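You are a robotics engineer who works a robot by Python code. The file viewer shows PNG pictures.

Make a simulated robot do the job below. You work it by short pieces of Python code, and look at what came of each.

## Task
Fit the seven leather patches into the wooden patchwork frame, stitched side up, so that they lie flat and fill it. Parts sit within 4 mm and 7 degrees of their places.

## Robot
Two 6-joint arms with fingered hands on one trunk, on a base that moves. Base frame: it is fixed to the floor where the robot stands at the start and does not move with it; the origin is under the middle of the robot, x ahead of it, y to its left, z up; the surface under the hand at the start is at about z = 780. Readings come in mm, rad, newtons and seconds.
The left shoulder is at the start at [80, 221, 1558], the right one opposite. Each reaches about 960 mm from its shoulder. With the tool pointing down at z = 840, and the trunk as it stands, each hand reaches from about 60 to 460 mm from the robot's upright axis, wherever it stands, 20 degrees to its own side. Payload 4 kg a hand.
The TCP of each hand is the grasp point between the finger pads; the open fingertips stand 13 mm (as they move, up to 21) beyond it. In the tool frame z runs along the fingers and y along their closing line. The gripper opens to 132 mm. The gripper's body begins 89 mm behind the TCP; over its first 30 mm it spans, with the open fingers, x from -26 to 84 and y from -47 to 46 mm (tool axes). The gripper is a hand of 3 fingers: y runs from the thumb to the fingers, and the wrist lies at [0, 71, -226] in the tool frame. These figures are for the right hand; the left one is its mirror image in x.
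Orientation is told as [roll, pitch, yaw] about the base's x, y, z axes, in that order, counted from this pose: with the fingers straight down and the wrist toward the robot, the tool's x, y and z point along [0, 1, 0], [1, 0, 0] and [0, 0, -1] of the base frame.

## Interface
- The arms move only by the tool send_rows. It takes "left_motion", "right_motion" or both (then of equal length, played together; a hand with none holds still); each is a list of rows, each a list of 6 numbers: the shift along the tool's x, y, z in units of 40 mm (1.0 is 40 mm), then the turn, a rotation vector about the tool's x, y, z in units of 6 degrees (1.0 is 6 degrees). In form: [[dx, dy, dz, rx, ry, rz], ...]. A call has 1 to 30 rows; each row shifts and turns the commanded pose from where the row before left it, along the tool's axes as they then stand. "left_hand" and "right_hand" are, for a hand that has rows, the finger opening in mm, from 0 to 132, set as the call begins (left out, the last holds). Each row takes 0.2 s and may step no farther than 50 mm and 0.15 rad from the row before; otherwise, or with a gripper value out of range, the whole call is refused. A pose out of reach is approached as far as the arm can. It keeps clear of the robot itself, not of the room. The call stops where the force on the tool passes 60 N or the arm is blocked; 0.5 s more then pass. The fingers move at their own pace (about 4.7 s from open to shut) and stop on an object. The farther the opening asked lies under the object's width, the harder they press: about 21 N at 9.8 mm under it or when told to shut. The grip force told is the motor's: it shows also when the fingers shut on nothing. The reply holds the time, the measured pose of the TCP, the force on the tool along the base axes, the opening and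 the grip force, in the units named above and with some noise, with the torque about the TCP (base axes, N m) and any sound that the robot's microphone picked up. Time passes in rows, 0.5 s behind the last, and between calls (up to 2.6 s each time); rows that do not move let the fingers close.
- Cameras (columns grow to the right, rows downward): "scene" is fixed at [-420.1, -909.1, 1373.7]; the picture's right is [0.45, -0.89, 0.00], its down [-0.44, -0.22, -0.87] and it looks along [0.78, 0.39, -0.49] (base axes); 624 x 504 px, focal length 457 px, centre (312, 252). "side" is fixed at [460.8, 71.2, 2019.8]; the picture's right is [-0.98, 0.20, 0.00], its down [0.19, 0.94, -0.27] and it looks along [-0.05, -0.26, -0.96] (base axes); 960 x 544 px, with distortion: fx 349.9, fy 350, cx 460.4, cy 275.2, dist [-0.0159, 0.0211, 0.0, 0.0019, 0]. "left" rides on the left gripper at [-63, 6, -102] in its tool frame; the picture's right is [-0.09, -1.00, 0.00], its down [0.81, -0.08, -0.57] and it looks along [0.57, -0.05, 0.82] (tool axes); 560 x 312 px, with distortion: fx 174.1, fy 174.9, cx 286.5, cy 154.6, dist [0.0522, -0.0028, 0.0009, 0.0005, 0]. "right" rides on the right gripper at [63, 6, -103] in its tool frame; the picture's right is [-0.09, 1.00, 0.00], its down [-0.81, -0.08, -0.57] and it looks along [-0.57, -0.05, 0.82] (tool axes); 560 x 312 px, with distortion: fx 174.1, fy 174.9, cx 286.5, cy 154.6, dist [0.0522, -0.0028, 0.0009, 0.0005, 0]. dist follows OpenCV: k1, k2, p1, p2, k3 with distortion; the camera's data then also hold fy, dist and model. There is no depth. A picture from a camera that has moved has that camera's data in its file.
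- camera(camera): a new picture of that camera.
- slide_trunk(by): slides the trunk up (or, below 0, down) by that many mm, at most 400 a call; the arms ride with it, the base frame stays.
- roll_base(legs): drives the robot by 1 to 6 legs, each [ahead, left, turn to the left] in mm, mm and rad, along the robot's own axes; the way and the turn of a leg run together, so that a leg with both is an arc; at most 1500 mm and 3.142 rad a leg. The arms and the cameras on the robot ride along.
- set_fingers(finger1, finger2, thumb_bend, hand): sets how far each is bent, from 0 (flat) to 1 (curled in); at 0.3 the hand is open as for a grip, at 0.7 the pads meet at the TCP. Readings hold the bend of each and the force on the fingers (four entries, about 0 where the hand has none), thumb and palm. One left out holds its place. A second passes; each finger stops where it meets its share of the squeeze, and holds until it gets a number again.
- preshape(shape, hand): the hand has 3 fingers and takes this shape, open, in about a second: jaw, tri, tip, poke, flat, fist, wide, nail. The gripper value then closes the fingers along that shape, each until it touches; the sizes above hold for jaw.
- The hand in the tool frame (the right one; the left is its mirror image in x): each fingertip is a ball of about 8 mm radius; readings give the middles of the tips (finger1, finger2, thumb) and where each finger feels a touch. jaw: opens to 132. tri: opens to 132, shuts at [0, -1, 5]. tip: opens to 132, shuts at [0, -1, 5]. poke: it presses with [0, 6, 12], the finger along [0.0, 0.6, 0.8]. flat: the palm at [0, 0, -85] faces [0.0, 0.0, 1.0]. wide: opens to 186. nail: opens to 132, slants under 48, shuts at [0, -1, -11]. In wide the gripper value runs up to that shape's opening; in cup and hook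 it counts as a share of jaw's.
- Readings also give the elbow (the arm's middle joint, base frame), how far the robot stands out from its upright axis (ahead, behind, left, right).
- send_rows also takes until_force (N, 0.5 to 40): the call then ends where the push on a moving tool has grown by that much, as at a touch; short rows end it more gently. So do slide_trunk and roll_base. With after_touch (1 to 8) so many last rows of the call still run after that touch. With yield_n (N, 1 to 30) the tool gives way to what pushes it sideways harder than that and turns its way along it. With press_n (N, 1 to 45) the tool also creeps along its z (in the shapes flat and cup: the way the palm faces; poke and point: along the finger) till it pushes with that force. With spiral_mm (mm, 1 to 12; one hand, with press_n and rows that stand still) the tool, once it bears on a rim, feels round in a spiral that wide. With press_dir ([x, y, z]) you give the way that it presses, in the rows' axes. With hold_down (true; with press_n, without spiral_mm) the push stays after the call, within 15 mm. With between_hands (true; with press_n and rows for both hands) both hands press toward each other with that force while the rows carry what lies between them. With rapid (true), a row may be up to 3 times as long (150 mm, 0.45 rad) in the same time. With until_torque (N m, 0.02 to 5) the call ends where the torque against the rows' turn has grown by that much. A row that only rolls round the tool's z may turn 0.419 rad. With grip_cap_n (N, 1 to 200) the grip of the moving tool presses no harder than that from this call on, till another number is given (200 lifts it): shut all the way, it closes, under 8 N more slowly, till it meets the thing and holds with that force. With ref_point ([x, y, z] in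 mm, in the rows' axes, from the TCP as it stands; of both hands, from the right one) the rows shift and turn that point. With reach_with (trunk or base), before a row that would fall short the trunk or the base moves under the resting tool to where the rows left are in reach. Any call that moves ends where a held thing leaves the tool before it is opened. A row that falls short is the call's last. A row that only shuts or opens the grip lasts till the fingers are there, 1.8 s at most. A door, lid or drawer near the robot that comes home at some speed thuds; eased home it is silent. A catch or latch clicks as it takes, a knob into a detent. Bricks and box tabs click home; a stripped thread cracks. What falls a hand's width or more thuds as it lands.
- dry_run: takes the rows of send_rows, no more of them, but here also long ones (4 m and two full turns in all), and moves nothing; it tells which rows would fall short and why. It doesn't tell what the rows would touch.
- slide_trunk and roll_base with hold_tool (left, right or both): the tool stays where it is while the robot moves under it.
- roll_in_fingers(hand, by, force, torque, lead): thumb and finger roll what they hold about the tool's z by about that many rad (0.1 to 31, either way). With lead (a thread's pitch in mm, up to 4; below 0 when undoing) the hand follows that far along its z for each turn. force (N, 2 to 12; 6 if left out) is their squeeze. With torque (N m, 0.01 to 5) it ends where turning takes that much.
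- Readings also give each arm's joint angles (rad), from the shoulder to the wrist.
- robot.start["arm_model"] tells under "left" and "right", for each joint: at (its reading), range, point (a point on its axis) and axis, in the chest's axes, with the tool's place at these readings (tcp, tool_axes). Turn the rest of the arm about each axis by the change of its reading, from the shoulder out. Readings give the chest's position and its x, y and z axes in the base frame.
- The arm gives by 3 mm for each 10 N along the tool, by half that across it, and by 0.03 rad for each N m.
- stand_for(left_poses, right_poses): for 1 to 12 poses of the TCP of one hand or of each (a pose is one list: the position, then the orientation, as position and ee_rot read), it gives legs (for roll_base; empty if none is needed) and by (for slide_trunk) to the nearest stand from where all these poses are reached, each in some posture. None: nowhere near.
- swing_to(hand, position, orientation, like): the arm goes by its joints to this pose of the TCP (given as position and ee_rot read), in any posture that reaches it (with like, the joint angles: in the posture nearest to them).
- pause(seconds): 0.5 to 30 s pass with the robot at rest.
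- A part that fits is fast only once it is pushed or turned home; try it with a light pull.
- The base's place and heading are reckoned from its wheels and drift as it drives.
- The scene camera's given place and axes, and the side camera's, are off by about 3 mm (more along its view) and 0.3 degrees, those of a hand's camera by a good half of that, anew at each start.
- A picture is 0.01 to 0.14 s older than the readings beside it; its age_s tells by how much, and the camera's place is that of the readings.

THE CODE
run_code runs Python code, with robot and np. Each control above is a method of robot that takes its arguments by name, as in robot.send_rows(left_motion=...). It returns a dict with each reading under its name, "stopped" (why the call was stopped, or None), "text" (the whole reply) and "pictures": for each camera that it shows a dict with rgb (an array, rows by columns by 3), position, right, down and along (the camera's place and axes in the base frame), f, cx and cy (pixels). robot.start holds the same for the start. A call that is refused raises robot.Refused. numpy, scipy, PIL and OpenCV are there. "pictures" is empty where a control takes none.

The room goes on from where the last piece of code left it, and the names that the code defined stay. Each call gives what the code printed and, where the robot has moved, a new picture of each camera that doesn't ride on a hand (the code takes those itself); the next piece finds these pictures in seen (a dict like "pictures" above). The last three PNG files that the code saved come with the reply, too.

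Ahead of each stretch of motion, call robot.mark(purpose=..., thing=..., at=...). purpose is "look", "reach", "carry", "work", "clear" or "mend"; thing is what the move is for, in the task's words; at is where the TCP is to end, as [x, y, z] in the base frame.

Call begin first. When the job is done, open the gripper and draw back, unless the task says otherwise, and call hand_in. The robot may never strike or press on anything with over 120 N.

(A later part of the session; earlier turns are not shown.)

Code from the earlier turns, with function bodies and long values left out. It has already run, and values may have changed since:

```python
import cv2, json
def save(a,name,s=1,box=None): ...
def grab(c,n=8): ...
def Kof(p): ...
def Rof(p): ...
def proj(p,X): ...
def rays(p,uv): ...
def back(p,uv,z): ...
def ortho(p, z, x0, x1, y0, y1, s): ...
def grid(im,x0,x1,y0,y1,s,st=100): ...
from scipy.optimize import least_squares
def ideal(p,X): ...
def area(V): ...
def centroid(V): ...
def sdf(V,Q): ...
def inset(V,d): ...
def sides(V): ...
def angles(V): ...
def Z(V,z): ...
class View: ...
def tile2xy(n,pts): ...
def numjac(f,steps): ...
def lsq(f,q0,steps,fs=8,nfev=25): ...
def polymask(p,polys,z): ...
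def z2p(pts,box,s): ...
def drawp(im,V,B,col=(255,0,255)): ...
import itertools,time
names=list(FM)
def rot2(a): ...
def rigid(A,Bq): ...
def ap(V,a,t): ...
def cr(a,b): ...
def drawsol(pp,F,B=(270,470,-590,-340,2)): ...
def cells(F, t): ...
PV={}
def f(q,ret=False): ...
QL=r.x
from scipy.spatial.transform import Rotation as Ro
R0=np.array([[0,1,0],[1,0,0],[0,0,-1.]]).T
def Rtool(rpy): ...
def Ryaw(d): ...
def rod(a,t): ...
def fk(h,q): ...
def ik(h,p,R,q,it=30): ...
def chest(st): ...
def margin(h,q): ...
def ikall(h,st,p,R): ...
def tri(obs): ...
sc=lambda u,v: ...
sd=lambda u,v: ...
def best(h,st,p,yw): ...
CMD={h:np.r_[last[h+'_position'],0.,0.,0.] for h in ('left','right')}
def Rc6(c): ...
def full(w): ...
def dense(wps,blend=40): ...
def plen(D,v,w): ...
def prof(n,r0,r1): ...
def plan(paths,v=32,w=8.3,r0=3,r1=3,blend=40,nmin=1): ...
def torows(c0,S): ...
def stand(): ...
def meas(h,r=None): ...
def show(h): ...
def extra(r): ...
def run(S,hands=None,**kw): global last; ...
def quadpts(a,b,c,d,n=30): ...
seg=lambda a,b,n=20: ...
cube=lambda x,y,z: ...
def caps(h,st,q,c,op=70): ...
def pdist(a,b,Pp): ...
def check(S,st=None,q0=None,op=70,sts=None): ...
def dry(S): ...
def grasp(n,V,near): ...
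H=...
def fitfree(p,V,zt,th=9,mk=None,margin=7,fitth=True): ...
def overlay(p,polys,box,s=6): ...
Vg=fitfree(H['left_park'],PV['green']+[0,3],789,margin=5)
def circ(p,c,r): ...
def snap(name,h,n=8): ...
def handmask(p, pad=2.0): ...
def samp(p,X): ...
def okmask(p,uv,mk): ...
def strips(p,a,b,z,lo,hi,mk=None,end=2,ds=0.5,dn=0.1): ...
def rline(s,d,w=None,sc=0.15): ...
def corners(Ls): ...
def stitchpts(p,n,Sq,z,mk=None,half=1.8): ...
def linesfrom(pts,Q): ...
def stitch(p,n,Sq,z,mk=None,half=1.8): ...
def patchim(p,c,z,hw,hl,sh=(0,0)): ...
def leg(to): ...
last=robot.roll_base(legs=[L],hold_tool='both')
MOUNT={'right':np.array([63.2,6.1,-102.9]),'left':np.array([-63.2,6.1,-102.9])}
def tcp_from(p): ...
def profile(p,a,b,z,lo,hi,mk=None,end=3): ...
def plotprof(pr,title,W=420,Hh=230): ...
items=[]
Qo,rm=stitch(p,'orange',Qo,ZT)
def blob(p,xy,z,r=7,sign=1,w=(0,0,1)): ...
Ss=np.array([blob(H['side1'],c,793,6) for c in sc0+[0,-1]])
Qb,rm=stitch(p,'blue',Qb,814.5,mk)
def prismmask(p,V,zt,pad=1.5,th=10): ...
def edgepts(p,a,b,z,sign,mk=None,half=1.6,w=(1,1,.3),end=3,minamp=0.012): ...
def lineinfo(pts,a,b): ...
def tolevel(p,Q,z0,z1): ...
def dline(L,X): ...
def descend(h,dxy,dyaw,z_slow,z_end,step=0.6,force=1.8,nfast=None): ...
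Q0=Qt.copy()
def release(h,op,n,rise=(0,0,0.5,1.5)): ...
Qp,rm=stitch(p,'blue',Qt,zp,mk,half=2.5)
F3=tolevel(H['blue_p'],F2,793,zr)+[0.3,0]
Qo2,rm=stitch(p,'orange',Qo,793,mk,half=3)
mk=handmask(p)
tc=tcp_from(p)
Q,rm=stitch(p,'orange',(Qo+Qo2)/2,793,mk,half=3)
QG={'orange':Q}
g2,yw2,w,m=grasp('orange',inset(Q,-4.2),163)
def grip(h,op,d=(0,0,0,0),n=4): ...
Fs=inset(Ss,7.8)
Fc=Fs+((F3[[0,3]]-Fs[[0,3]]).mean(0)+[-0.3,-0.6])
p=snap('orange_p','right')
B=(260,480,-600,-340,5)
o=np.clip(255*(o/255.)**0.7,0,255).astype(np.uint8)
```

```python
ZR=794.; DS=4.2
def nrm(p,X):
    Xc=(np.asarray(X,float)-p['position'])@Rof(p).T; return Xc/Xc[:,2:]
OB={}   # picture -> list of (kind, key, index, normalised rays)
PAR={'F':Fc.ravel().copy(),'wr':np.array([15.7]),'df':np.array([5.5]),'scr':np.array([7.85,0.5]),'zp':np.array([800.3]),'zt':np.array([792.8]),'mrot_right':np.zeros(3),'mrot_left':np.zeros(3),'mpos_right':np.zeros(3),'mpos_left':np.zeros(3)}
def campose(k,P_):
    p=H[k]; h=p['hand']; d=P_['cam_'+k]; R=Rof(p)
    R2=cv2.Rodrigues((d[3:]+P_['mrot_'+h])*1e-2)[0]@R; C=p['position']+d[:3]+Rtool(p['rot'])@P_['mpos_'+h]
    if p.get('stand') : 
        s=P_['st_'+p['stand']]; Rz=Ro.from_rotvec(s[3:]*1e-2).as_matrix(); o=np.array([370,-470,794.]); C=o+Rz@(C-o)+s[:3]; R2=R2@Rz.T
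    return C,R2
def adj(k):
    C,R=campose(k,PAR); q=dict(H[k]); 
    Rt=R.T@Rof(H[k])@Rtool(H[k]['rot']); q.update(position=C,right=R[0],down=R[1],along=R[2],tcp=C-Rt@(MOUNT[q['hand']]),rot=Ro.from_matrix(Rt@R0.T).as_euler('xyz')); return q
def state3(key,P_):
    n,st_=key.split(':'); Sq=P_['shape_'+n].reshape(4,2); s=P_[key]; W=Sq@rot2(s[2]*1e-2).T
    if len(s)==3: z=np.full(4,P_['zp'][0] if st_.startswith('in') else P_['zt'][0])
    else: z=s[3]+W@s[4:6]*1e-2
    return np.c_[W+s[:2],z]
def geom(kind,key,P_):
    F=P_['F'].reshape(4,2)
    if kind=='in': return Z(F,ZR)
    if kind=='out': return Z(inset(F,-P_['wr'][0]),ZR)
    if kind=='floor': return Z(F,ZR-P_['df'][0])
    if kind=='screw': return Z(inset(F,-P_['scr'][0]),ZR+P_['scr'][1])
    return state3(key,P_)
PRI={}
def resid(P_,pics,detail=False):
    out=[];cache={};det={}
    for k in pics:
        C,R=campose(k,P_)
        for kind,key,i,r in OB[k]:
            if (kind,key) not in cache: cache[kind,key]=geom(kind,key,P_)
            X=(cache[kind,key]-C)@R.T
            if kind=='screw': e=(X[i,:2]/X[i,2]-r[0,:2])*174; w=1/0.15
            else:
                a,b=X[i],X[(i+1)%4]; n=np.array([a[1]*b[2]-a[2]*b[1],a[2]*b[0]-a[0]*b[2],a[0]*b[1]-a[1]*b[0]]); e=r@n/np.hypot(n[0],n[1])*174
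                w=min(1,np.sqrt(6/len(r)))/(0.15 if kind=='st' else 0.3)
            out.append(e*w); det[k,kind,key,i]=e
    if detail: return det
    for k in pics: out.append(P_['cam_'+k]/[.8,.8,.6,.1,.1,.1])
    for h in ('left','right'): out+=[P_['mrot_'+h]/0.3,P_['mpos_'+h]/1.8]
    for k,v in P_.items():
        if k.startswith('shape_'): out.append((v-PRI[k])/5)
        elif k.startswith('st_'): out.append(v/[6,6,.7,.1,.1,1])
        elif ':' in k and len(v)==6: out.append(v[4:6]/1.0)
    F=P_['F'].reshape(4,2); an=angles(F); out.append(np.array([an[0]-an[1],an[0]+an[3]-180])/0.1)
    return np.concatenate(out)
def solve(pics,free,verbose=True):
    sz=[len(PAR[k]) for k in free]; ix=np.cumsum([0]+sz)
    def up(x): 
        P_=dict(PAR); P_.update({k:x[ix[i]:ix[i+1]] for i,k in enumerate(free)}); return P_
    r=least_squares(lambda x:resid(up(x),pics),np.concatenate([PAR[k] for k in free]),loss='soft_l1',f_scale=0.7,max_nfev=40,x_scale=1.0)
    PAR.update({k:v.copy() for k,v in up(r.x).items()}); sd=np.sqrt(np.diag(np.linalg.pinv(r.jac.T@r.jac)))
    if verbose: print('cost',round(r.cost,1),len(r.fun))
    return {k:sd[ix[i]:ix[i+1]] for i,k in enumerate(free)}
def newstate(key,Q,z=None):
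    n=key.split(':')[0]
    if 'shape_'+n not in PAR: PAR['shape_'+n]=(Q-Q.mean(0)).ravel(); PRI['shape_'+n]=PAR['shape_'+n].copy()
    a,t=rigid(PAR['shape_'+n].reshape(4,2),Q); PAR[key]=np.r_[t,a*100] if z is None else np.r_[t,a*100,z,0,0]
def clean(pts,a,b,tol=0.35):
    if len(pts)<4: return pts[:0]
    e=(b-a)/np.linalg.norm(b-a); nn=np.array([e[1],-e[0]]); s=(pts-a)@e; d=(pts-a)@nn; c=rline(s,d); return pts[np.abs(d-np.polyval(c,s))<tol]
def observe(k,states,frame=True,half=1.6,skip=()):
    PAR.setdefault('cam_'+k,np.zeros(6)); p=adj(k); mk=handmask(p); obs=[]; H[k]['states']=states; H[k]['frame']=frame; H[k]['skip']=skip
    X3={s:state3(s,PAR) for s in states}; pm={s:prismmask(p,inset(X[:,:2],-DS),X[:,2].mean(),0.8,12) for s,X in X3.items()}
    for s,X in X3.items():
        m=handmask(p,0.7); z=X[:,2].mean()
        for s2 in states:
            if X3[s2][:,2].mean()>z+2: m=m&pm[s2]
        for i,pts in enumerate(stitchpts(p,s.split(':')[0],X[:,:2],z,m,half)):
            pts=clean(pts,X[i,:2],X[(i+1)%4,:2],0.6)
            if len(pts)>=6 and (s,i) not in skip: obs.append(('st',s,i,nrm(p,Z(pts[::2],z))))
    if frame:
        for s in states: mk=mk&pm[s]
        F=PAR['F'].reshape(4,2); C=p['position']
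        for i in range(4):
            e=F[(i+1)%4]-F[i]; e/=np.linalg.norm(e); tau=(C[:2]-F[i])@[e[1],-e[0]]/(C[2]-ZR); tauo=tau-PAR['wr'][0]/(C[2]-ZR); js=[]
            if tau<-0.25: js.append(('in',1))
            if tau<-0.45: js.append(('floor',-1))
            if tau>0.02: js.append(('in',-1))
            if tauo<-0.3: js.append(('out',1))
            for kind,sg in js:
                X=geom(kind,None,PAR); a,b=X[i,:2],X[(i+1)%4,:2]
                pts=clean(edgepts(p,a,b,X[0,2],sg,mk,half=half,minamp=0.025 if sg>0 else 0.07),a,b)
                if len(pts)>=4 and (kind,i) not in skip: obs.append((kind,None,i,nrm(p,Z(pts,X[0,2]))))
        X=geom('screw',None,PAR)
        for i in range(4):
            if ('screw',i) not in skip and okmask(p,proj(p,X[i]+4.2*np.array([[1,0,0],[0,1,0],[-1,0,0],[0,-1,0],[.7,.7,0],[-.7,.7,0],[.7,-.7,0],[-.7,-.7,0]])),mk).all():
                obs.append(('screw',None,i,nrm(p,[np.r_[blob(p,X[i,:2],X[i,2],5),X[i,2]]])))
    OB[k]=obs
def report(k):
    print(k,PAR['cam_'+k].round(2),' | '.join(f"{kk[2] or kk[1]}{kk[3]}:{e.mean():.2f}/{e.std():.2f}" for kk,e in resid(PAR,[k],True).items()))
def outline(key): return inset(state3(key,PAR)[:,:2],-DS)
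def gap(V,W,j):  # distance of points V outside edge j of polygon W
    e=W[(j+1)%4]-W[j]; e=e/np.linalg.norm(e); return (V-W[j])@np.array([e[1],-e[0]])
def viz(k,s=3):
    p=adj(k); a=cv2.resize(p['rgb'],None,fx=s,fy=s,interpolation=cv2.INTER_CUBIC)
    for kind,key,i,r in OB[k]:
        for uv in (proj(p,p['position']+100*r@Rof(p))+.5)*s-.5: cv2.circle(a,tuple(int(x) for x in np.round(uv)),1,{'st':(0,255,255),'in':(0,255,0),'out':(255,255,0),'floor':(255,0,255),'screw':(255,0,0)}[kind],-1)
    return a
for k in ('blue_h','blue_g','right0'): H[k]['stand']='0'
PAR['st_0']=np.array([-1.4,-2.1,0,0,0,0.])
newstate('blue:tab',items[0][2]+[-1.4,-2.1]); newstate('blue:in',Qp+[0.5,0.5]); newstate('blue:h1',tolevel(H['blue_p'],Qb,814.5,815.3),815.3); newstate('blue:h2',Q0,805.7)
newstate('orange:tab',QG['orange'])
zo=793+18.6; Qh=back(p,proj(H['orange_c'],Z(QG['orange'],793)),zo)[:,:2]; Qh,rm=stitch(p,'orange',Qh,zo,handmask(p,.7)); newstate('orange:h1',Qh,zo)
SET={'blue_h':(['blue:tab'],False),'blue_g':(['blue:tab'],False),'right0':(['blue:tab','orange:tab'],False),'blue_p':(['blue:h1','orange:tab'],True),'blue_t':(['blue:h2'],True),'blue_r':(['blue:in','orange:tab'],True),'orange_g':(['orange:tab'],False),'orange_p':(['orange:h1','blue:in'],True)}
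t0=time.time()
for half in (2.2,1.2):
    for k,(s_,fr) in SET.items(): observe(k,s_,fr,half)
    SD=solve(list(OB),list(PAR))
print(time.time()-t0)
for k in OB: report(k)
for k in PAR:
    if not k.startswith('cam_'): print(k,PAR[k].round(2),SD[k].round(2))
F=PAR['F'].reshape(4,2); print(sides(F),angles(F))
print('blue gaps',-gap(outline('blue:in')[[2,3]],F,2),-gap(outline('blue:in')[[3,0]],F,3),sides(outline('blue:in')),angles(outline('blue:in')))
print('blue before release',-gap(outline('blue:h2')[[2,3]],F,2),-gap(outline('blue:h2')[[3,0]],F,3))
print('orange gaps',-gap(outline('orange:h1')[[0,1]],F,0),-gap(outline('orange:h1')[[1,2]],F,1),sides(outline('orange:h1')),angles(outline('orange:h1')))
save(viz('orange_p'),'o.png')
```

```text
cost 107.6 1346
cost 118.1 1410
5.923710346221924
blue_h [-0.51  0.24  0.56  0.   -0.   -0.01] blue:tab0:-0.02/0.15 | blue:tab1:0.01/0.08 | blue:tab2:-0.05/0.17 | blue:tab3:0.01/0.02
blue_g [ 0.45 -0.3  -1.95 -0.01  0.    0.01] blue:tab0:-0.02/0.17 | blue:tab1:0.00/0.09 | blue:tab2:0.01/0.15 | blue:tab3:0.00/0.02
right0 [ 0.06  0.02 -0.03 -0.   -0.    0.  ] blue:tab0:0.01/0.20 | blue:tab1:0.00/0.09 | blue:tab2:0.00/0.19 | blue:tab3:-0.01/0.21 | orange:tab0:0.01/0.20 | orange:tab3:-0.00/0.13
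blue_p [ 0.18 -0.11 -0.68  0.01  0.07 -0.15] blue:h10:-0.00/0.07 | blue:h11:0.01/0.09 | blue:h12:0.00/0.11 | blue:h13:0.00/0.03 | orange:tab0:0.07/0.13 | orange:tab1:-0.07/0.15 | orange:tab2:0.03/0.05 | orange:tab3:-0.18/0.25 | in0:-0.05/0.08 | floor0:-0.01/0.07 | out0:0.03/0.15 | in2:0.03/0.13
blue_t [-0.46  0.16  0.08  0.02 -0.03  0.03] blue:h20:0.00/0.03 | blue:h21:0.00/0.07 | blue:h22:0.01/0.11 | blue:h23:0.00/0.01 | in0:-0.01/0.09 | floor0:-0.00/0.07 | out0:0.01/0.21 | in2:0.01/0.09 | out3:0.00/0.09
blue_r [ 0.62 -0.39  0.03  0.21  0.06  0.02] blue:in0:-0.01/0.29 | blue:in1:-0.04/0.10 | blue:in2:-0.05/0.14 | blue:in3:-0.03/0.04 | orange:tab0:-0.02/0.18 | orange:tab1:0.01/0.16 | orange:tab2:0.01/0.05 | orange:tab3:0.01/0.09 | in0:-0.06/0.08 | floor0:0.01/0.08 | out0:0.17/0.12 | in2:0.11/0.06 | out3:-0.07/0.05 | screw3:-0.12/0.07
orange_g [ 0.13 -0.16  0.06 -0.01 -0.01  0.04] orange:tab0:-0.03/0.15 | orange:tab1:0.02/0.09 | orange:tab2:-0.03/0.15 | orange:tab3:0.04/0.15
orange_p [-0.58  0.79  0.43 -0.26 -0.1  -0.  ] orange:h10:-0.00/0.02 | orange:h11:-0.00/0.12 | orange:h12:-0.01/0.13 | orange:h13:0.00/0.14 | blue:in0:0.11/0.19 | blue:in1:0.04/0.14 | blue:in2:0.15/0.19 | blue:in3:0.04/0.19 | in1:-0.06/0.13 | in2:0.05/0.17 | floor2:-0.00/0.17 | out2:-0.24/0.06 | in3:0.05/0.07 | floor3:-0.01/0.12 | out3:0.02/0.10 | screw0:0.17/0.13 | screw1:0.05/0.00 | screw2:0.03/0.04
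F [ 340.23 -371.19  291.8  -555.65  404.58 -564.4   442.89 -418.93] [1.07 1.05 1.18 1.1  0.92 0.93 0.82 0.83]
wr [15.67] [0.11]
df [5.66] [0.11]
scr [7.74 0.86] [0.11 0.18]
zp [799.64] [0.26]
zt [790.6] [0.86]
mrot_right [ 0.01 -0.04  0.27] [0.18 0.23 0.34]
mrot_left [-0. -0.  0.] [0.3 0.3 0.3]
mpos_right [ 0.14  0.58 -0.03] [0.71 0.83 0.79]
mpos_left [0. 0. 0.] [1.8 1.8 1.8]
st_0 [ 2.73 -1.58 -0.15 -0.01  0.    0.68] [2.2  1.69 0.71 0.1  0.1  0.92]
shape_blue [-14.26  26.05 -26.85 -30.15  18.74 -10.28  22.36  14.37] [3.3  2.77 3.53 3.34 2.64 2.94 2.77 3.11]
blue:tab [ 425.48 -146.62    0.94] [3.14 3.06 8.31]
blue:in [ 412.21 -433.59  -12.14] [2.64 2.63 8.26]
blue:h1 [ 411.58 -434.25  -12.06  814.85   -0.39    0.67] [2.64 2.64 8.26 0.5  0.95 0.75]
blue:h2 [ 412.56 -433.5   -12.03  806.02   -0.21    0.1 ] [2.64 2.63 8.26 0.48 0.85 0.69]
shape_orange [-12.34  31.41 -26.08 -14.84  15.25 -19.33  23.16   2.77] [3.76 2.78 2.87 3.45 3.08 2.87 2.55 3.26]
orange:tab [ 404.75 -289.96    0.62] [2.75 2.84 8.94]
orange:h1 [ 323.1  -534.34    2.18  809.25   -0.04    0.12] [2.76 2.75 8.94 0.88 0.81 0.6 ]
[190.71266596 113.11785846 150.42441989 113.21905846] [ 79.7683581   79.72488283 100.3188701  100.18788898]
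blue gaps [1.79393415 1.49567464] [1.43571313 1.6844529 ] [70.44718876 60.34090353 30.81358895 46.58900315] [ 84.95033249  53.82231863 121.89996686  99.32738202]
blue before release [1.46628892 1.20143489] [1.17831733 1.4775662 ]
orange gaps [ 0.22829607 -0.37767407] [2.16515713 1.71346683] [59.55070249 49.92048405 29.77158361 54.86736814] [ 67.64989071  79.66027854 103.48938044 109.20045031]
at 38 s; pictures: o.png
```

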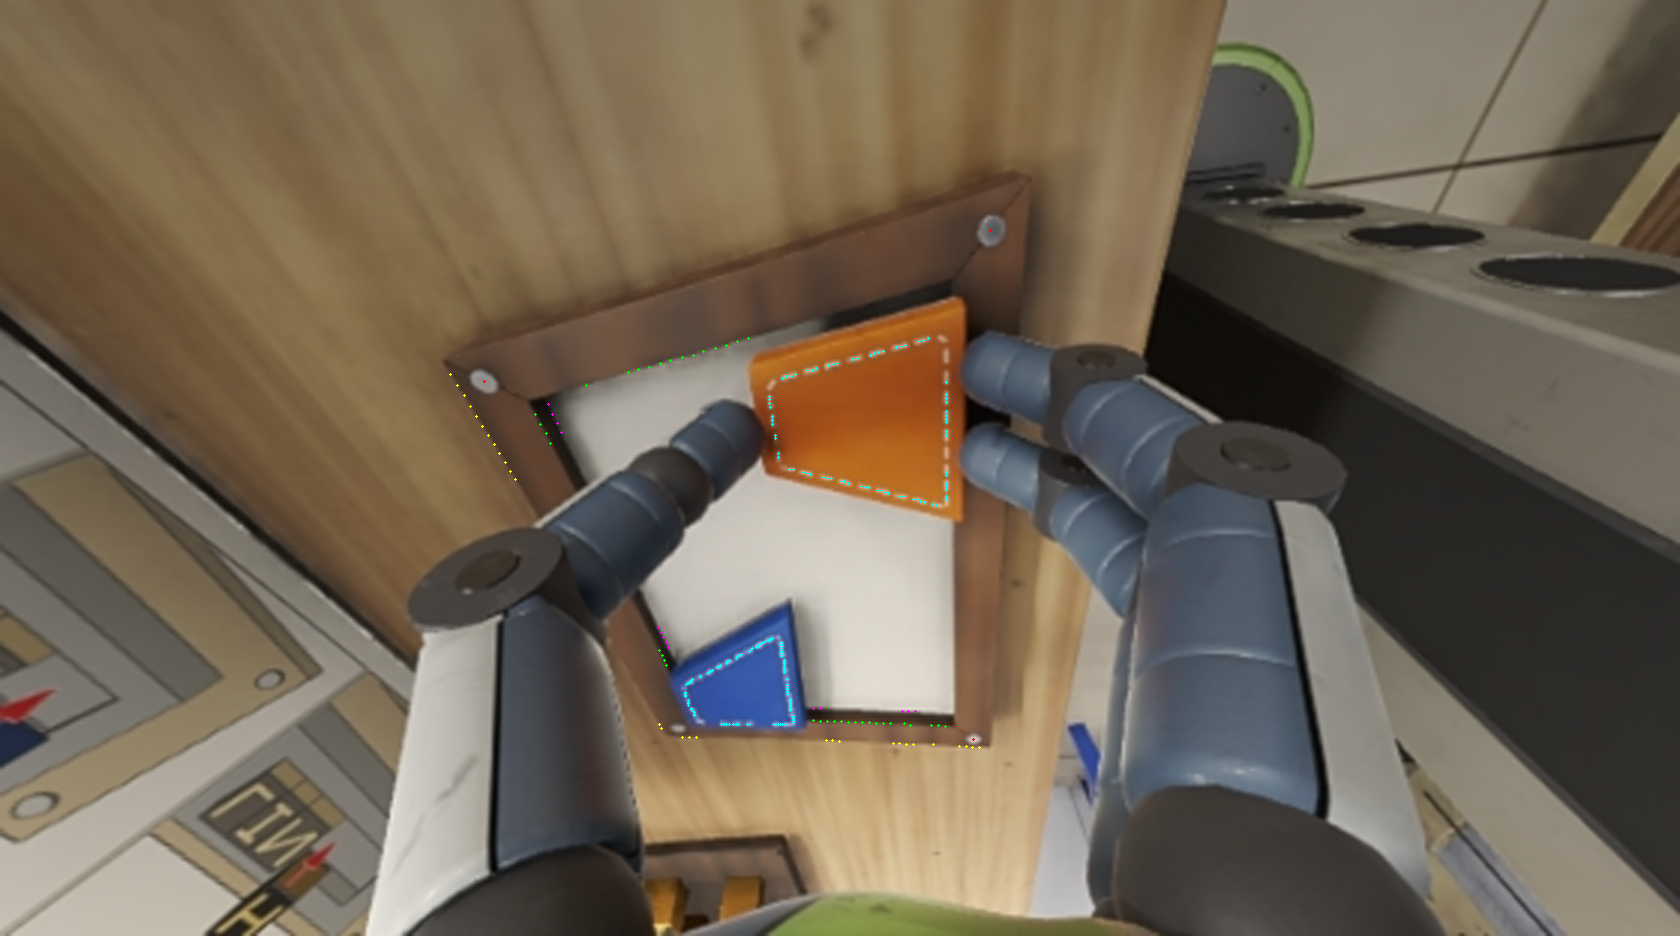

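```python
_res0=resid
def resid(P_,pics,detail=False):
    r=_res0(P_,pics,detail)
    if detail: return r
    return np.r_[r,[(P_['zp'][0]-P_['zt'][0]-7.8)/1.0]*12]
_obs0=observe
def observe(k,states,frame=True,half=1.6,skip=()):
    _obs0(k,states,frame,half,skip)
    if not frame: return
    p=adj(k); mk=handmask(p)
    for s in states:
        X=state3(s,PAR); mk=mk&prismmask(p,inset(X[:,:2],-DS),X[:,2].mean(),0.8,12)
    F=PAR['F'].reshape(4,2); C=p['position']; X=geom('floor',None,PAR)
    for i in range(4):
        e=F[(i+1)%4]-F[i]; e/=np.linalg.norm(e); tau=(C[:2]-F[i])@[e[1],-e[0]]/(C[2]-ZR)
        if -0.45<=tau<=0.02 and ('floor',i) not in skip:
            a,b=X[i,:2],X[(i+1)%4,:2]; pts=clean(edgepts(p,a,b,X[0,2],-1,mk,half=half,minamp=0.07),a,b)
            if len(pts)>=6: OB[k].append(('floor',None,i,nrm(p,Z(pts,X[0,2]))))
SET['blue_p']=(['blue:h1'],True); SET['blue_r']=(['blue:in'],True)
for k,(s_,fr) in SET.items(): observe(k,s_,fr,1.2,skip=[('floor',2)] if k.startswith('blue') else ())
SD=solve(list(OB),list(PAR))
for k in OB: report(k)
for k in ['F','wr','df','scr','zp','zt','orange:h1','blue:h2']: print(k,PAR[k].round(2),SD[k].round(2))
F=PAR['F'].reshape(4,2); print(sides(F),angles(F))
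print('blue gaps',-gap(outline('blue:in')[[2,3]],F,2),-gap(outline('blue:in')[[3,0]],F,3),sides(outline('blue:in')),angles(outline('blue:in')))
print('orange gaps',-gap(outline('orange:h1')[[0,1]],F,0),-gap(outline('orange:h1')[[1,2]],F,1),sides(outline('orange:h1')),angles(outline('orange:h1')))
# layout with the best shapes so far
SHP={n:PV[n] for n in names}; WT={n:0.3 for n in names}
SHP['red']=inset(items[3][2],-DS); WT['red']=1
Qg,rm=stitch(H['left_park2'],'green',inset(tolevel(H['left_park2'],Vg,789,792),DS),792); SHP['green']=inset(Qg,-DS); WT['green']=0.5; print(sides(SHP['green']),angles(SHP['green']))
def layout(verbose=True):
    global QL2
    F=PAR['F'].reshape(4,2)
    for n in names:
        if 'shape_'+n in PAR: SHP[n]=inset(PAR['shape_'+n].reshape(4,2),-DS); WT[n]=2
    def f(q,ret=False):
        cc=cells(inset(F,q[13]),q[:12]); r=[[(q[13]-q[12])*1,q[14]*1]]; tg={}
        for n in names:
            W=inset(cc[n],q[12]); V=SHP[n] if WT[n]>0.4 else inset(SHP[n],q[14]); a,t=rigid(V,W); r.append((ap(V,a,t)-W).ravel()*WT[n]); tg[n]=W
        return tg if ret else np.concatenate(r)
    r=least_squares(f,np.r_[QL[8:20],0.8,0.8,0]); QL2=r.x
    if verbose: print('layout',r.x.round(3),np.sqrt(np.mean(r.fun**2)))
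    return f(r.x,True)
NOM=layout()
for key in ('blue:in','orange:h1'):
    V=outline(key); W=NOM[key.split(':')[0]]; a,t=rigid(V,W); print(key,(W-V).mean(0).round(2),np.degrees(a).round(2))
```

```text
cost 98.0 1340
blue_h [-0.48  0.29  1.25  0.01 -0.01 -0.  ] blue:tab0:-0.03/0.15 | blue:tab1:0.01/0.09 | blue:tab2:-0.05/0.17 | blue:tab3:0.00/0.02
blue_g [ 0.46 -0.33 -0.94 -0.01  0.01  0.01] blue:tab0:-0.03/0.17 | blue:tab1:0.00/0.09 | blue:tab2:0.01/0.15 | blue:tab3:0.01/0.01
right0 [ 0.03 -0.01 -0.01 -0.    0.   -0.  ] blue:tab0:0.00/0.19 | blue:tab1:0.00/0.09 | blue:tab2:-0.01/0.20 | blue:tab3:-0.00/0.21 | orange:tab0:0.01/0.19 | orange:tab3:0.00/0.15
blue_p [ 0.21 -0.05 -0.72 -0.01  0.02  0.01] blue:h10:-0.00/0.07 | blue:h11:0.00/0.10 | blue:h12:-0.00/0.12 | blue:h13:0.00/0.03 | in0:-0.03/0.09 | floor0:-0.00/0.06 | out0:0.06/0.15 | in2:0.01/0.10
blue_t [-0.46 -0.09  0.07  0.01 -0.03  0.04] blue:h20:0.00/0.03 | blue:h21:0.00/0.07 | blue:h22:0.01/0.11 | blue:h23:0.00/0.02 | in0:-0.02/0.08 | floor0:-0.01/0.08 | out0:0.02/0.24 | in2:0.00/0.09 | out3:0.01/0.08
blue_r [ 0.65 -0.47  0.02  0.11  0.11 -0.02] blue:in0:-0.00/0.29 | blue:in1:-0.04/0.10 | blue:in2:-0.04/0.14 | blue:in3:-0.03/0.04 | in0:-0.07/0.07 | floor0:-0.00/0.11 | out0:0.15/0.13 | in2:0.11/0.06 | out3:-0.08/0.05 | screw3:-0.10/0.03
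orange_g [-0.02  0.04  0.02  0.   -0.   -0.  ] orange:tab0:-0.01/0.14 | orange:tab1:0.00/0.09 | orange:tab2:-0.01/0.12 | orange:tab3:0.01/0.16
orange_p [-0.3   1.09  0.25 -0.2  -0.06 -0.01] orange:h10:0.00/0.02 | orange:h11:-0.00/0.12 | orange:h12:-0.00/0.13 | orange:h13:-0.00/0.14 | blue:in0:0.11/0.19 | blue:in1:0.04/0.14 | blue:in2:0.14/0.19 | blue:in3:0.04/0.19 | in1:-0.07/0.13 | in2:0.04/0.15 | floor2:-0.00/0.18 | out2:-0.24/0.06 | in3:0.05/0.07 | out3:0.01/0.11 | screw0:0.23/0.18 | screw1:0.09/0.03 | screw2:0.05/0.06 | floor0:0.04/0.14
F [ 340.89 -371.74  292.59 -555.33  405.02 -564.14  443.19 -419.37] [1.3  1.29 1.26 1.25 0.88 1.03 0.94 1.02]
wr [15.6] [0.13]
df [5.64] [0.12]
scr [7.69 0.84] [0.12 0.18]
zp [799.64] [0.25]
zt [791.84] [0.37]
orange:h1 [ 323.59 -534.83    2.07  810.45   -0.17   -0.09] [2.74 2.77 9.01 0.84 0.85 0.61]
blue:h2 [ 412.94 -433.87  -12.08  806.04   -0.24    0.15] [2.68 2.69 8.3  0.46 0.86 0.7 ]
[189.82834786 112.77501121 149.71352789 112.84630884] [ 79.77591479  79.74111308 100.29040044 100.1925717 ]
blue gaps [1.7784157  1.47051936] [1.42314303 1.65411961] [70.20000888 60.17705155 30.68380726 46.42092147] [ 84.98830287  53.79148907 121.88766769  99.33254037]
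orange gaps [ 0.45695517 -0.16575601] [1.5646317  1.19743516] [58.87402865 49.21759033 29.40786688 54.22577832] [ 67.67030809  79.56255302 103.86140067 108.90573822]
[30.08078181 55.04477059 66.51414093 58.67230398] [103.94144029 113.53646459  72.05309566  70.46899945]
layout [0.574 0.449 0.149 0.52  0.68  0.271 0.42  0.821 0.428 0.605 0.211 0.745 0.537 0.734 0.053] 0.19176448566878004
blue:in [0.41 0.12] 0.15
orange:h1 [ 1.16 -0.22] 0.35
at 38 s; pictures: none, as the robot has not moved
```

```python
descend('right',np.array([1.05,-0.3]),0.35,811.3,804,nfast=3)
print(last.get('right_touch'))
```

```text
right t 40.7 stop stopped in row 11 (right hand): the force on the tool changed by as much as was asked; the commanded pose now lies on the row's line, as far along as the tool got cmd [ 324.  -535.5  806.8  165.    -0.1    0.3] meas [ 324.   -535.5   806.8   165.01   -0.15    0.34] F [0.6, 1.0, 1.0] open 46.6 gf 7.9 [3.8, 4.0, 0.1, 0.1, 6.8, 0.0] tips [[12.5, 30.9, 5.3], [-11.8, 30.9, 4.6], [0.1, -32.9, 4.1]] q [-0.433, -0.6, 0.0, 1.684, -0.572, -0.506, -2.299]
[[10.7, 26.1, 5.2], [-11.9, 26.1, 6.2], [-0.2, -25.1, 5.3]]
at 41 s; pictures: scene, side
```

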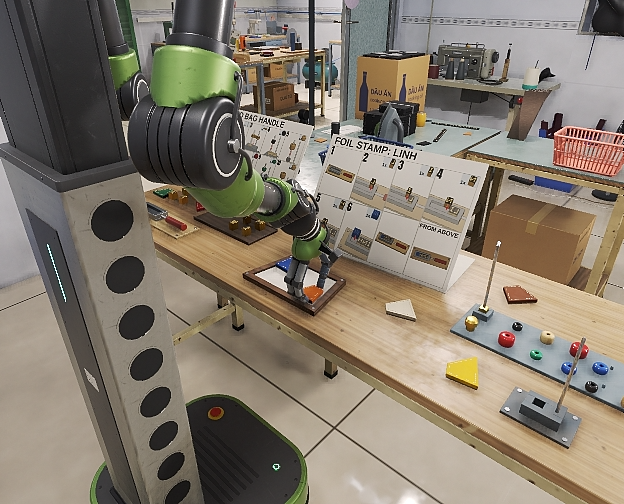

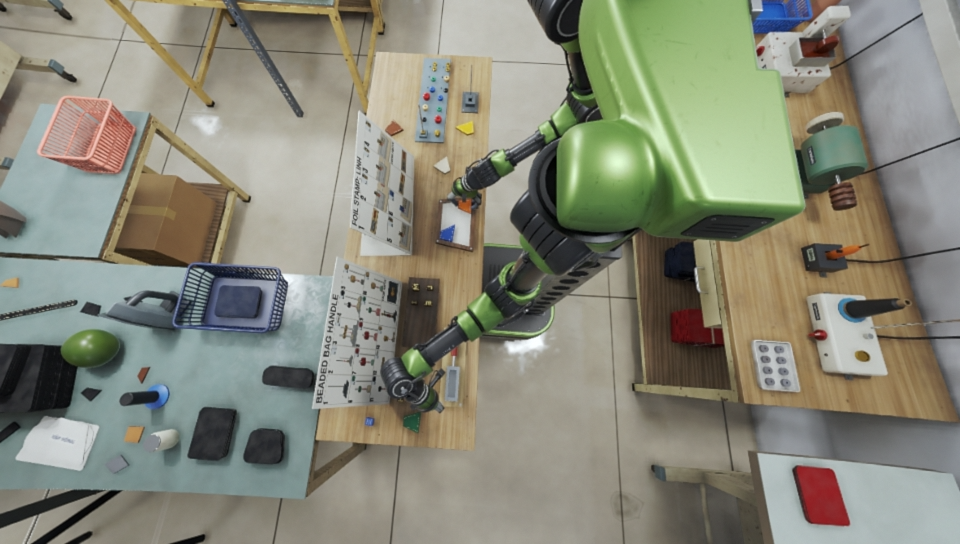

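```python
def carry_state(key,k,key0,k0):
    # same pose in the hand as key0 had in picture k0
    PAR.setdefault('cam_'+k,np.zeros(6)); PAR.setdefault('cam_'+k0,np.zeros(6))
    C0_,R0_=campose(k0,PAR); C1,R1=campose(k,PAR); X=(state3(key0,PAR)-C0_)@R0_.T@R1+C1; newstate(key,X[:,:2],X[:,2].mean())
def measure(k,states,free,frame=True,halves=(2.2,1.0),skip=()):
    for half in halves:
        observe(k,states,frame,half,skip); solve([k],['cam_'+k]+free,False)
    report(k)
def err(key):
    V=outline(key); W=NOM[key.split(':')[0]]; a,t=rigid(V,W); print(key,PAR[key].round(2),'to go',(W-V).mean(0).round(2),np.degrees(a).round(2)); return (W-V).mean(0),np.degrees(a)
p=snap('orange_t','right'); print(tcp_from(p)); PAR['cam_orange_t']=PAR['cam_orange_p'].copy()
carry_state('orange:h2','orange_t','orange:h1','orange_p'); measure('orange_t',['orange:h2','blue:in'],['orange:h2']); err('orange:h2')
print('orange gaps',-gap(outline('orange:h2')[[0,1]],F,0),-gap(outline('orange:h2')[[1,2]],F,1))
save(viz('orange_t'),'o.png')
```

```text
[ 324.93235355 -534.29236526  806.8188134 ]
orange_t [-0.23 -1.11  1.15 -0.13 -0.   -0.04] orange:h20:-0.00/0.03 | orange:h21:0.00/0.11 | orange:h22:0.02/0.17 | orange:h23:0.01/0.15 | blue:in0:0.14/0.19 | blue:in1:-0.04/0.16 | blue:in2:0.06/0.23 | blue:in3:-0.04/0.17 | out0:-0.17/0.52 | in1:-0.06/0.11 | in2:0.14/0.24 | floor2:0.01/0.19 | out2:-0.18/0.06 | in3:0.14/0.09 | floor3:0.05/0.06 | out3:0.14/0.12 | screw0:0.02/0.07 | screw1:0.23/0.08 | screw2:0.16/0.08 | floor0:-0.13/0.09
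orange:h2 [ 325.07 -534.29    3.12  803.51   -0.23    0.11] to go [-0.32 -0.76] -0.25
orange gaps [1.41067624 1.40237327] [1.92033847 2.06678183]
at 41 s; pictures: o.png
```

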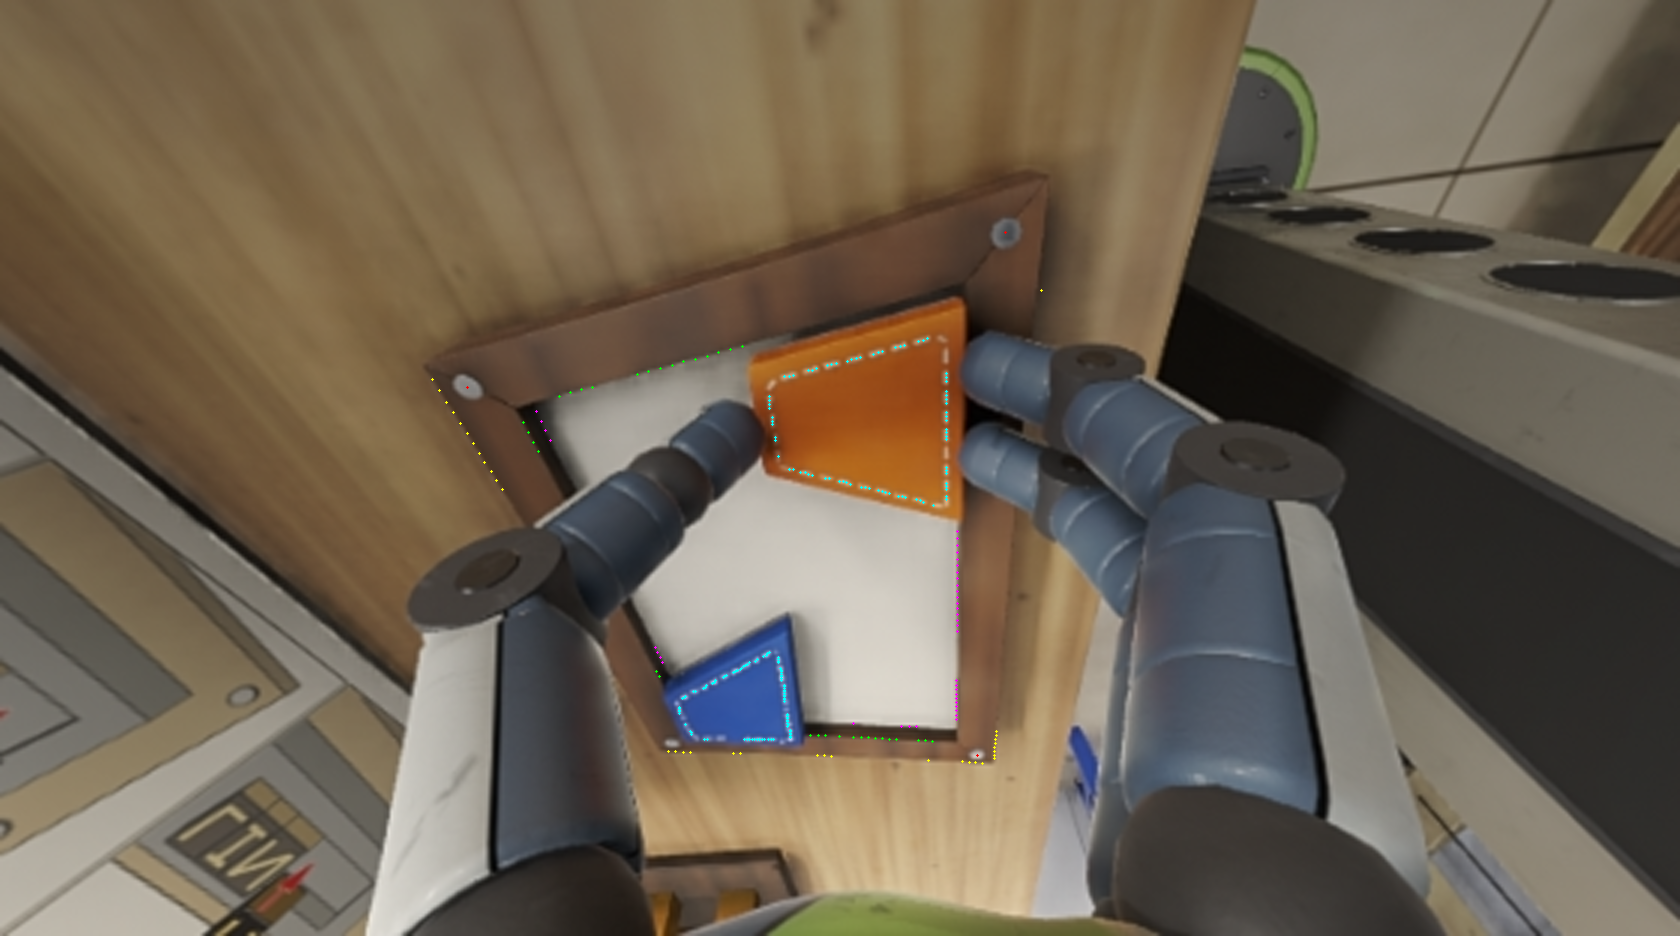

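```python
c=CMD['right'].copy(); run({'right':np.array([c+[-0.25,-0.75,0.2,-0.1,0,0]])})
release('right',72,'orange',(0,0.3,1.5,5,12,19,24,26))
```

```text
right t 41.1 stop None cmd [ 323.5 -534.   807.   165.     0.     0. ] meas [ 323.6  -535.9   807.3   165.01   -0.15    0.34] F [0.2, 0.5, 0.0] open 46.6 gf 8.1 [3.3, 3.4, 0.0, 0.1, 6.6, 0.1] tips [[12.5, 30.9, 5.3], [-11.8, 30.9, 4.6], [0.1, -32.9, 4.1]] q [-0.431, -0.602, 0.0, 1.688, -0.572, -0.504, -2.3]
right t 43.9 stop None cmd [ 323.5 -534.   833.   165.     0.     0. ] meas [ 323.7  -536.8   834.2   165.01   -0.15    0.34] F [0.3, 0.1, 0.5] open 70.9 gf 0.0 [0.1, 0.0, 0.0, 0.2, 0.0, 0.0] tips [[12.0, 44.0, 4.8], [-11.9, 43.6, 4.7], [-0.2, -45.4, 3.6]] q [-0.429, -0.639, 0.0, 1.787, -0.515, -0.559, -2.367]
at 44 s; pictures: scene, side
```

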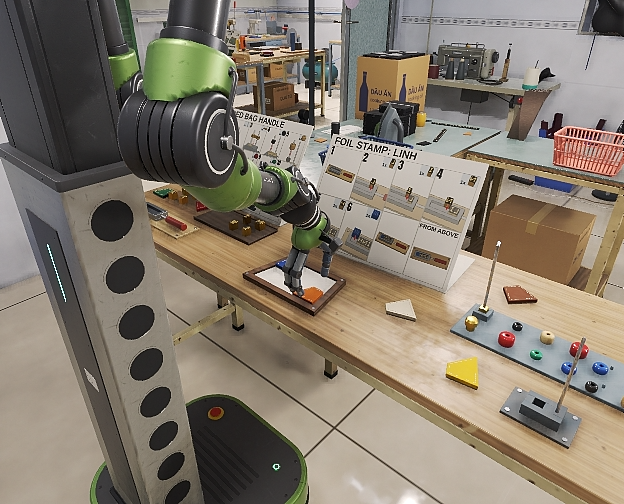

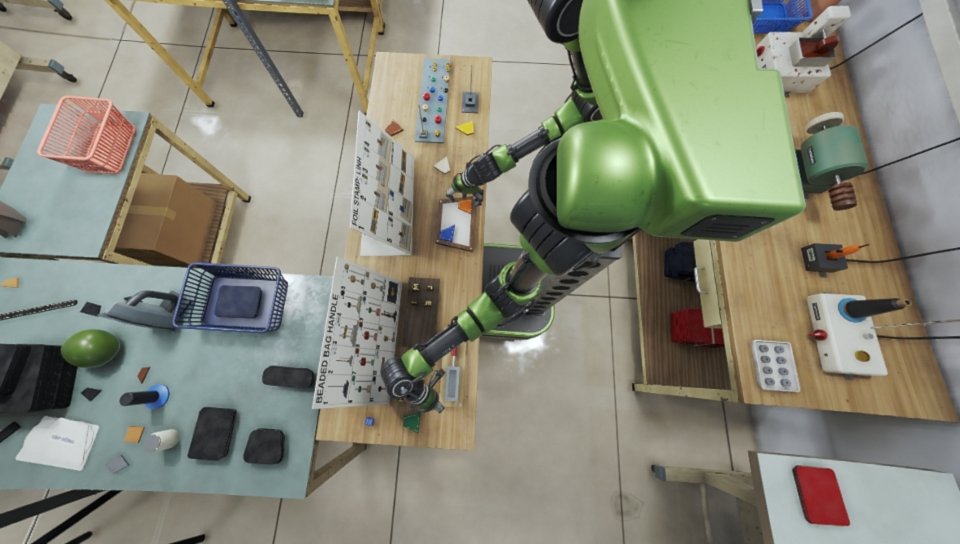

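```python
p=snap('orange_r','right'); PAR['cam_orange_r']=np.zeros(6); PAR['orange:in']=PAR['orange:h2'][:3].copy()
measure('orange_r',['orange:in','blue:in'],['orange:in']); err('orange:in')
SD=solve(list(OB),list(PAR)); F=PAR['F'].reshape(4,2); print(sides(F),PAR['zp'],PAR['zt']); NOM=layout()
for k in ('blue:in','orange:in','orange:h2'): err(k)
print('orange gaps',-gap(outline('orange:in')[[0,1]],F,0),-gap(outline('orange:in')[[1,2]],F,1))
save(viz('orange_r'),'o.png')
pl=snap('left_park4','left'); Qr=items[3][2]+[-1,-2]
for i in range(2): Qr,rm=stitch(pl,'red',Qr,792,half=2.5)
print(Qr.round(1).tolist(),sides(Qr).round(1),angles(Qr).round(1),rm,tcp_from(pl),meas('left'),CMD['left'])
g,yw,w,m=grasp('red',inset(Qr,-DS),-35); print(g,yw,w,m)
S=plan({'left':[(g[0]-2,g[1]+4,858,yw),(g[0],g[1],797,yw)],'right':[(335,-560,880,150),(390,-715,1005,85)]},v=28,blend=35,r1=5,r0=2); check(S,op=54); dry(S)
```

```text
orange_r [ 0.11 -0.75  0.5  -0.27  0.09  0.01] orange:in0:-0.03/0.10 | orange:in1:-0.00/0.13 | orange:in2:-0.06/0.20 | orange:in3:-0.01/0.17 | blue:in0:0.11/0.23 | blue:in1:-0.04/0.16 | blue:in2:-0.03/0.16 | blue:in3:-0.01/0.23 | in1:-0.04/0.08 | in2:0.11/0.14 | floor2:0.03/0.07 | out2:-0.21/0.07 | in3:0.23/0.08 | out3:0.03/0.08 | screw0:0.18/0.22 | screw1:0.12/0.09 | screw2:0.08/0.02 | screw3:0.21/0.03 | floor0:-0.17/0.04
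orange:in [ 324.44 -534.67    2.96] to go [ 0.3  -0.38] -0.16
cost 163.8 1935
[189.34871471 112.0630383  149.32558158 112.22781745] [799.42379535] [791.66485804]
layout [0.574 0.447 0.149 0.521 0.682 0.27  0.422 0.822 0.426 0.604 0.21  0.745 0.473 0.618 0.02 ] 0.18227267728914856
blue:in [ 412.72 -433.65  -12.36] to go [0.54 0.19] 0.06
orange:in [ 324.68 -534.1     2.8 ] to go [ 0.2  -0.55] -0.1
orange:h2 [ 325.27 -533.73    3.08  803.43   -0.59    0.16] to go [-0.38 -0.91] -0.26
orange gaps [0.87991207 0.69208491] [1.54855484 1.60158004]
[[647.7, 23.6], [629.5, 31.4], [586.6, -5.1], [617.3, -21.3]] [19.9 56.3 34.7 54.2] [ 78.9 116.6  68.2  96.3] [0.07, 0.2, 0.08, 0.12] [567.90472534 105.86609774 912.39143917] [570.2        105.7        912.2        -54.60273464  -0.11923547   0.26671303] [568.95329895 106.05124724 911.08961959 -54.71761267   0.           0.        ]
[618.71179099   5.11320109] -34.129619991629056 35.71967478571724 9
left rows 15 joint margin (0.17, 4, 6) max dq 0.08 clear {'letters': (25, 'th', 10), 'bead': (16, 'f2', 13)}
right rows 15 joint margin (0.47, 2, 9) max dq 0.09 clear {}
arm-arm (322, 'upper', 'upper', 0)
every row is in reach
left fingertips at the last pose, as now bent (base frame): [[641.0, -27.0, 791.0], [655.0, -7.0, 791.0], [589.0, 23.0, 793.0]]
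right fingertips at the last pose, as now bent (base frame): [[383.0, -672.0, 1001.0], [407.0, -674.0, 1001.0], [387.0, -762.0, 1002.0]]
at 44 s; pictures: scene, side, o.png
```

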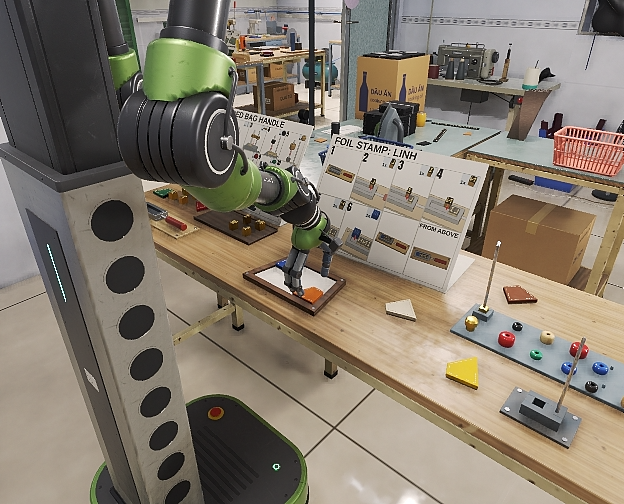

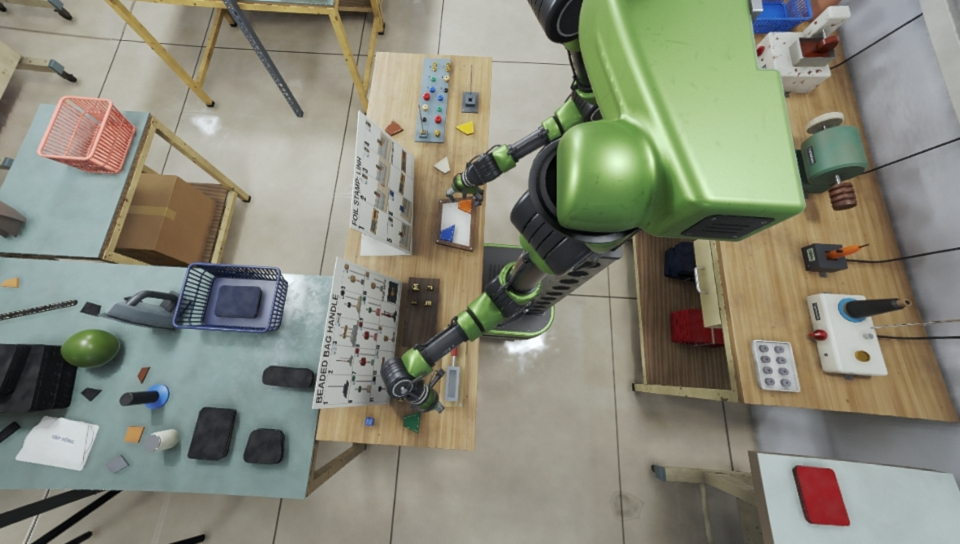

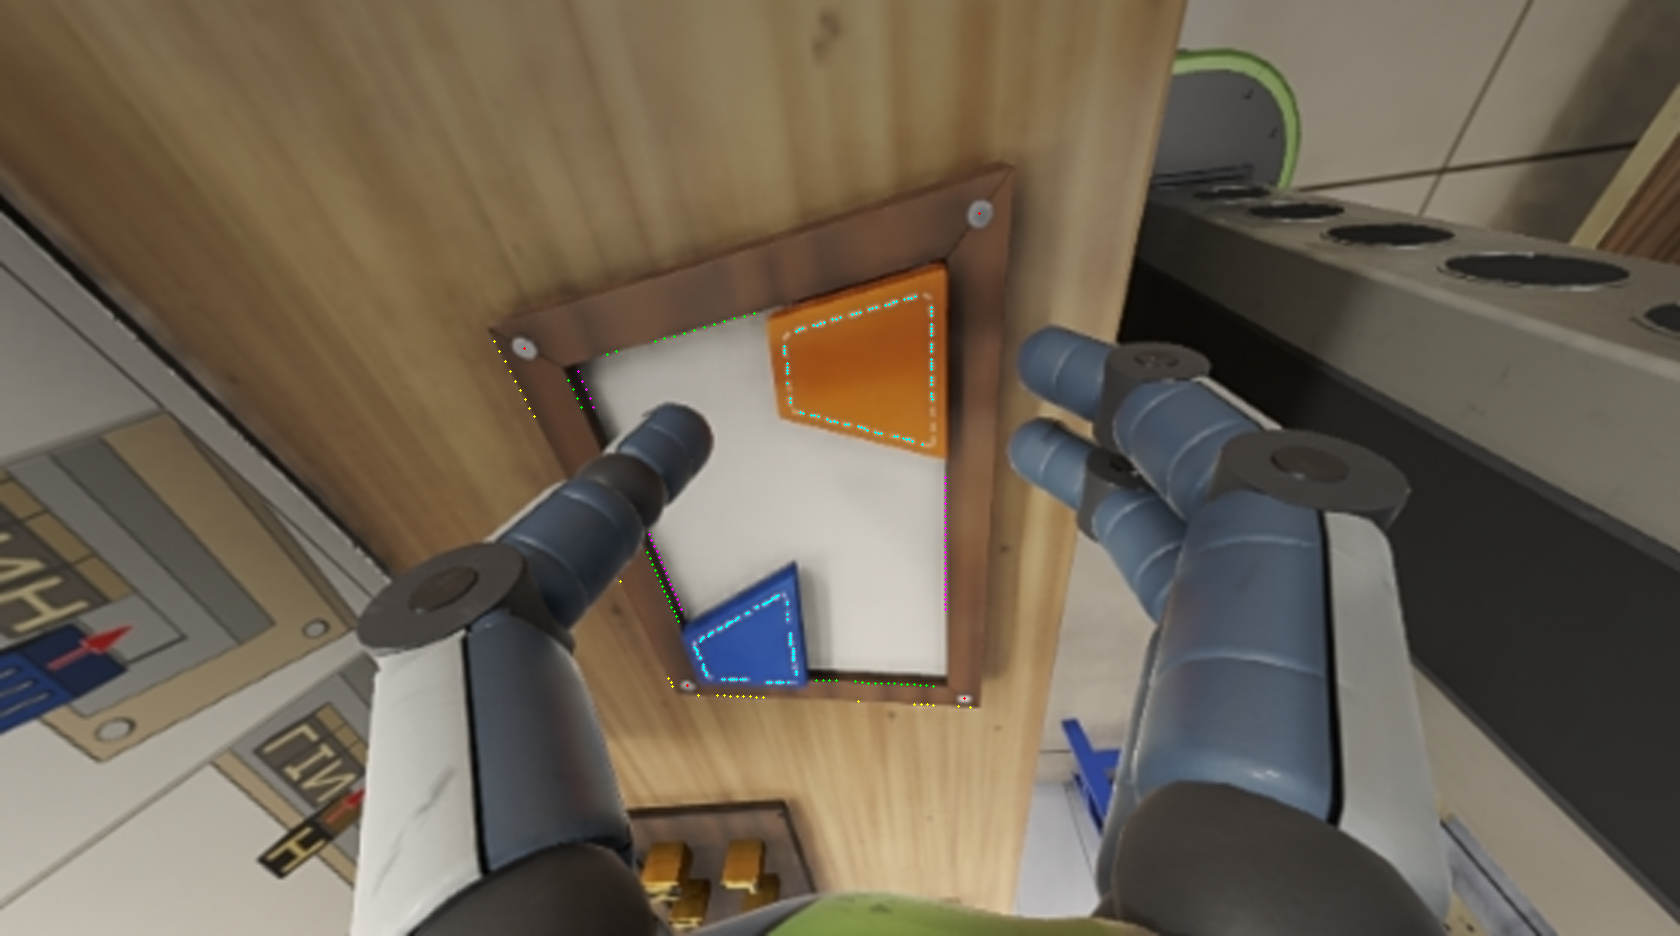

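```python
bb=back(pl,[(65,20.5),(185,123)],781); print(bb.round(),bb[:,:2]@[0.971,-0.239])
if (bb[:,:2]@[0.971,-0.239]).min()>655:
    robot.mark(purpose='reach',thing='red leather patch',at=[float(g[0]),float(g[1]),797.0])
    S=plan({'left':[(g[0]-2,g[1]+4,858,yw),(g[0],g[1],797,yw)],'right':[(335,-560,880,150),(390,-715,1005,85)]},v=28,blend=35,r1=5,r0=2)
    run(S,{'left':51})
```

```text
[[ 665. -108.  781.]
 [ 697.   24.  781.]] [671.57140126 671.45841153]
left t 47.4 stop None cmd [618.7   5.1 797.  -34.1   0.    0. ] meas [619.     2.8  797.5  -34.09  -0.41   0.21] F [-0.6, 0.7, 0.6] open 50.4 gf 0.1 [0.0, 0.1, 0.0, 0.1, 0.0, 0.1] tips [[-11.8, 33.2, 5.2], [12.0, 32.4, 4.6], [0.6, -33.9, 4.2]] q [0.456, 0.209, 0.0, 0.937, -0.463, -1.676, -0.7]
right t 47.4 stop None cmd [ 390. -715. 1005.   85.    0.    0.] meas [ 390.   -717.8  1006.3    85.26   -0.04    0.18] F [-0.6, -0.2, 0.1] open 70.9 gf 0.0 [0.0, 0.1, 0.1, 0.0, 0.0, 0.0] tips [[12.0, 44.0, 4.8], [-11.9, 43.6, 4.7], [-0.2, -45.4, 3.6]] q [0.162, -0.295, 0.0, 2.103, -0.649, -1.536, -1.993]
at 47 s; pictures: scene, side
```

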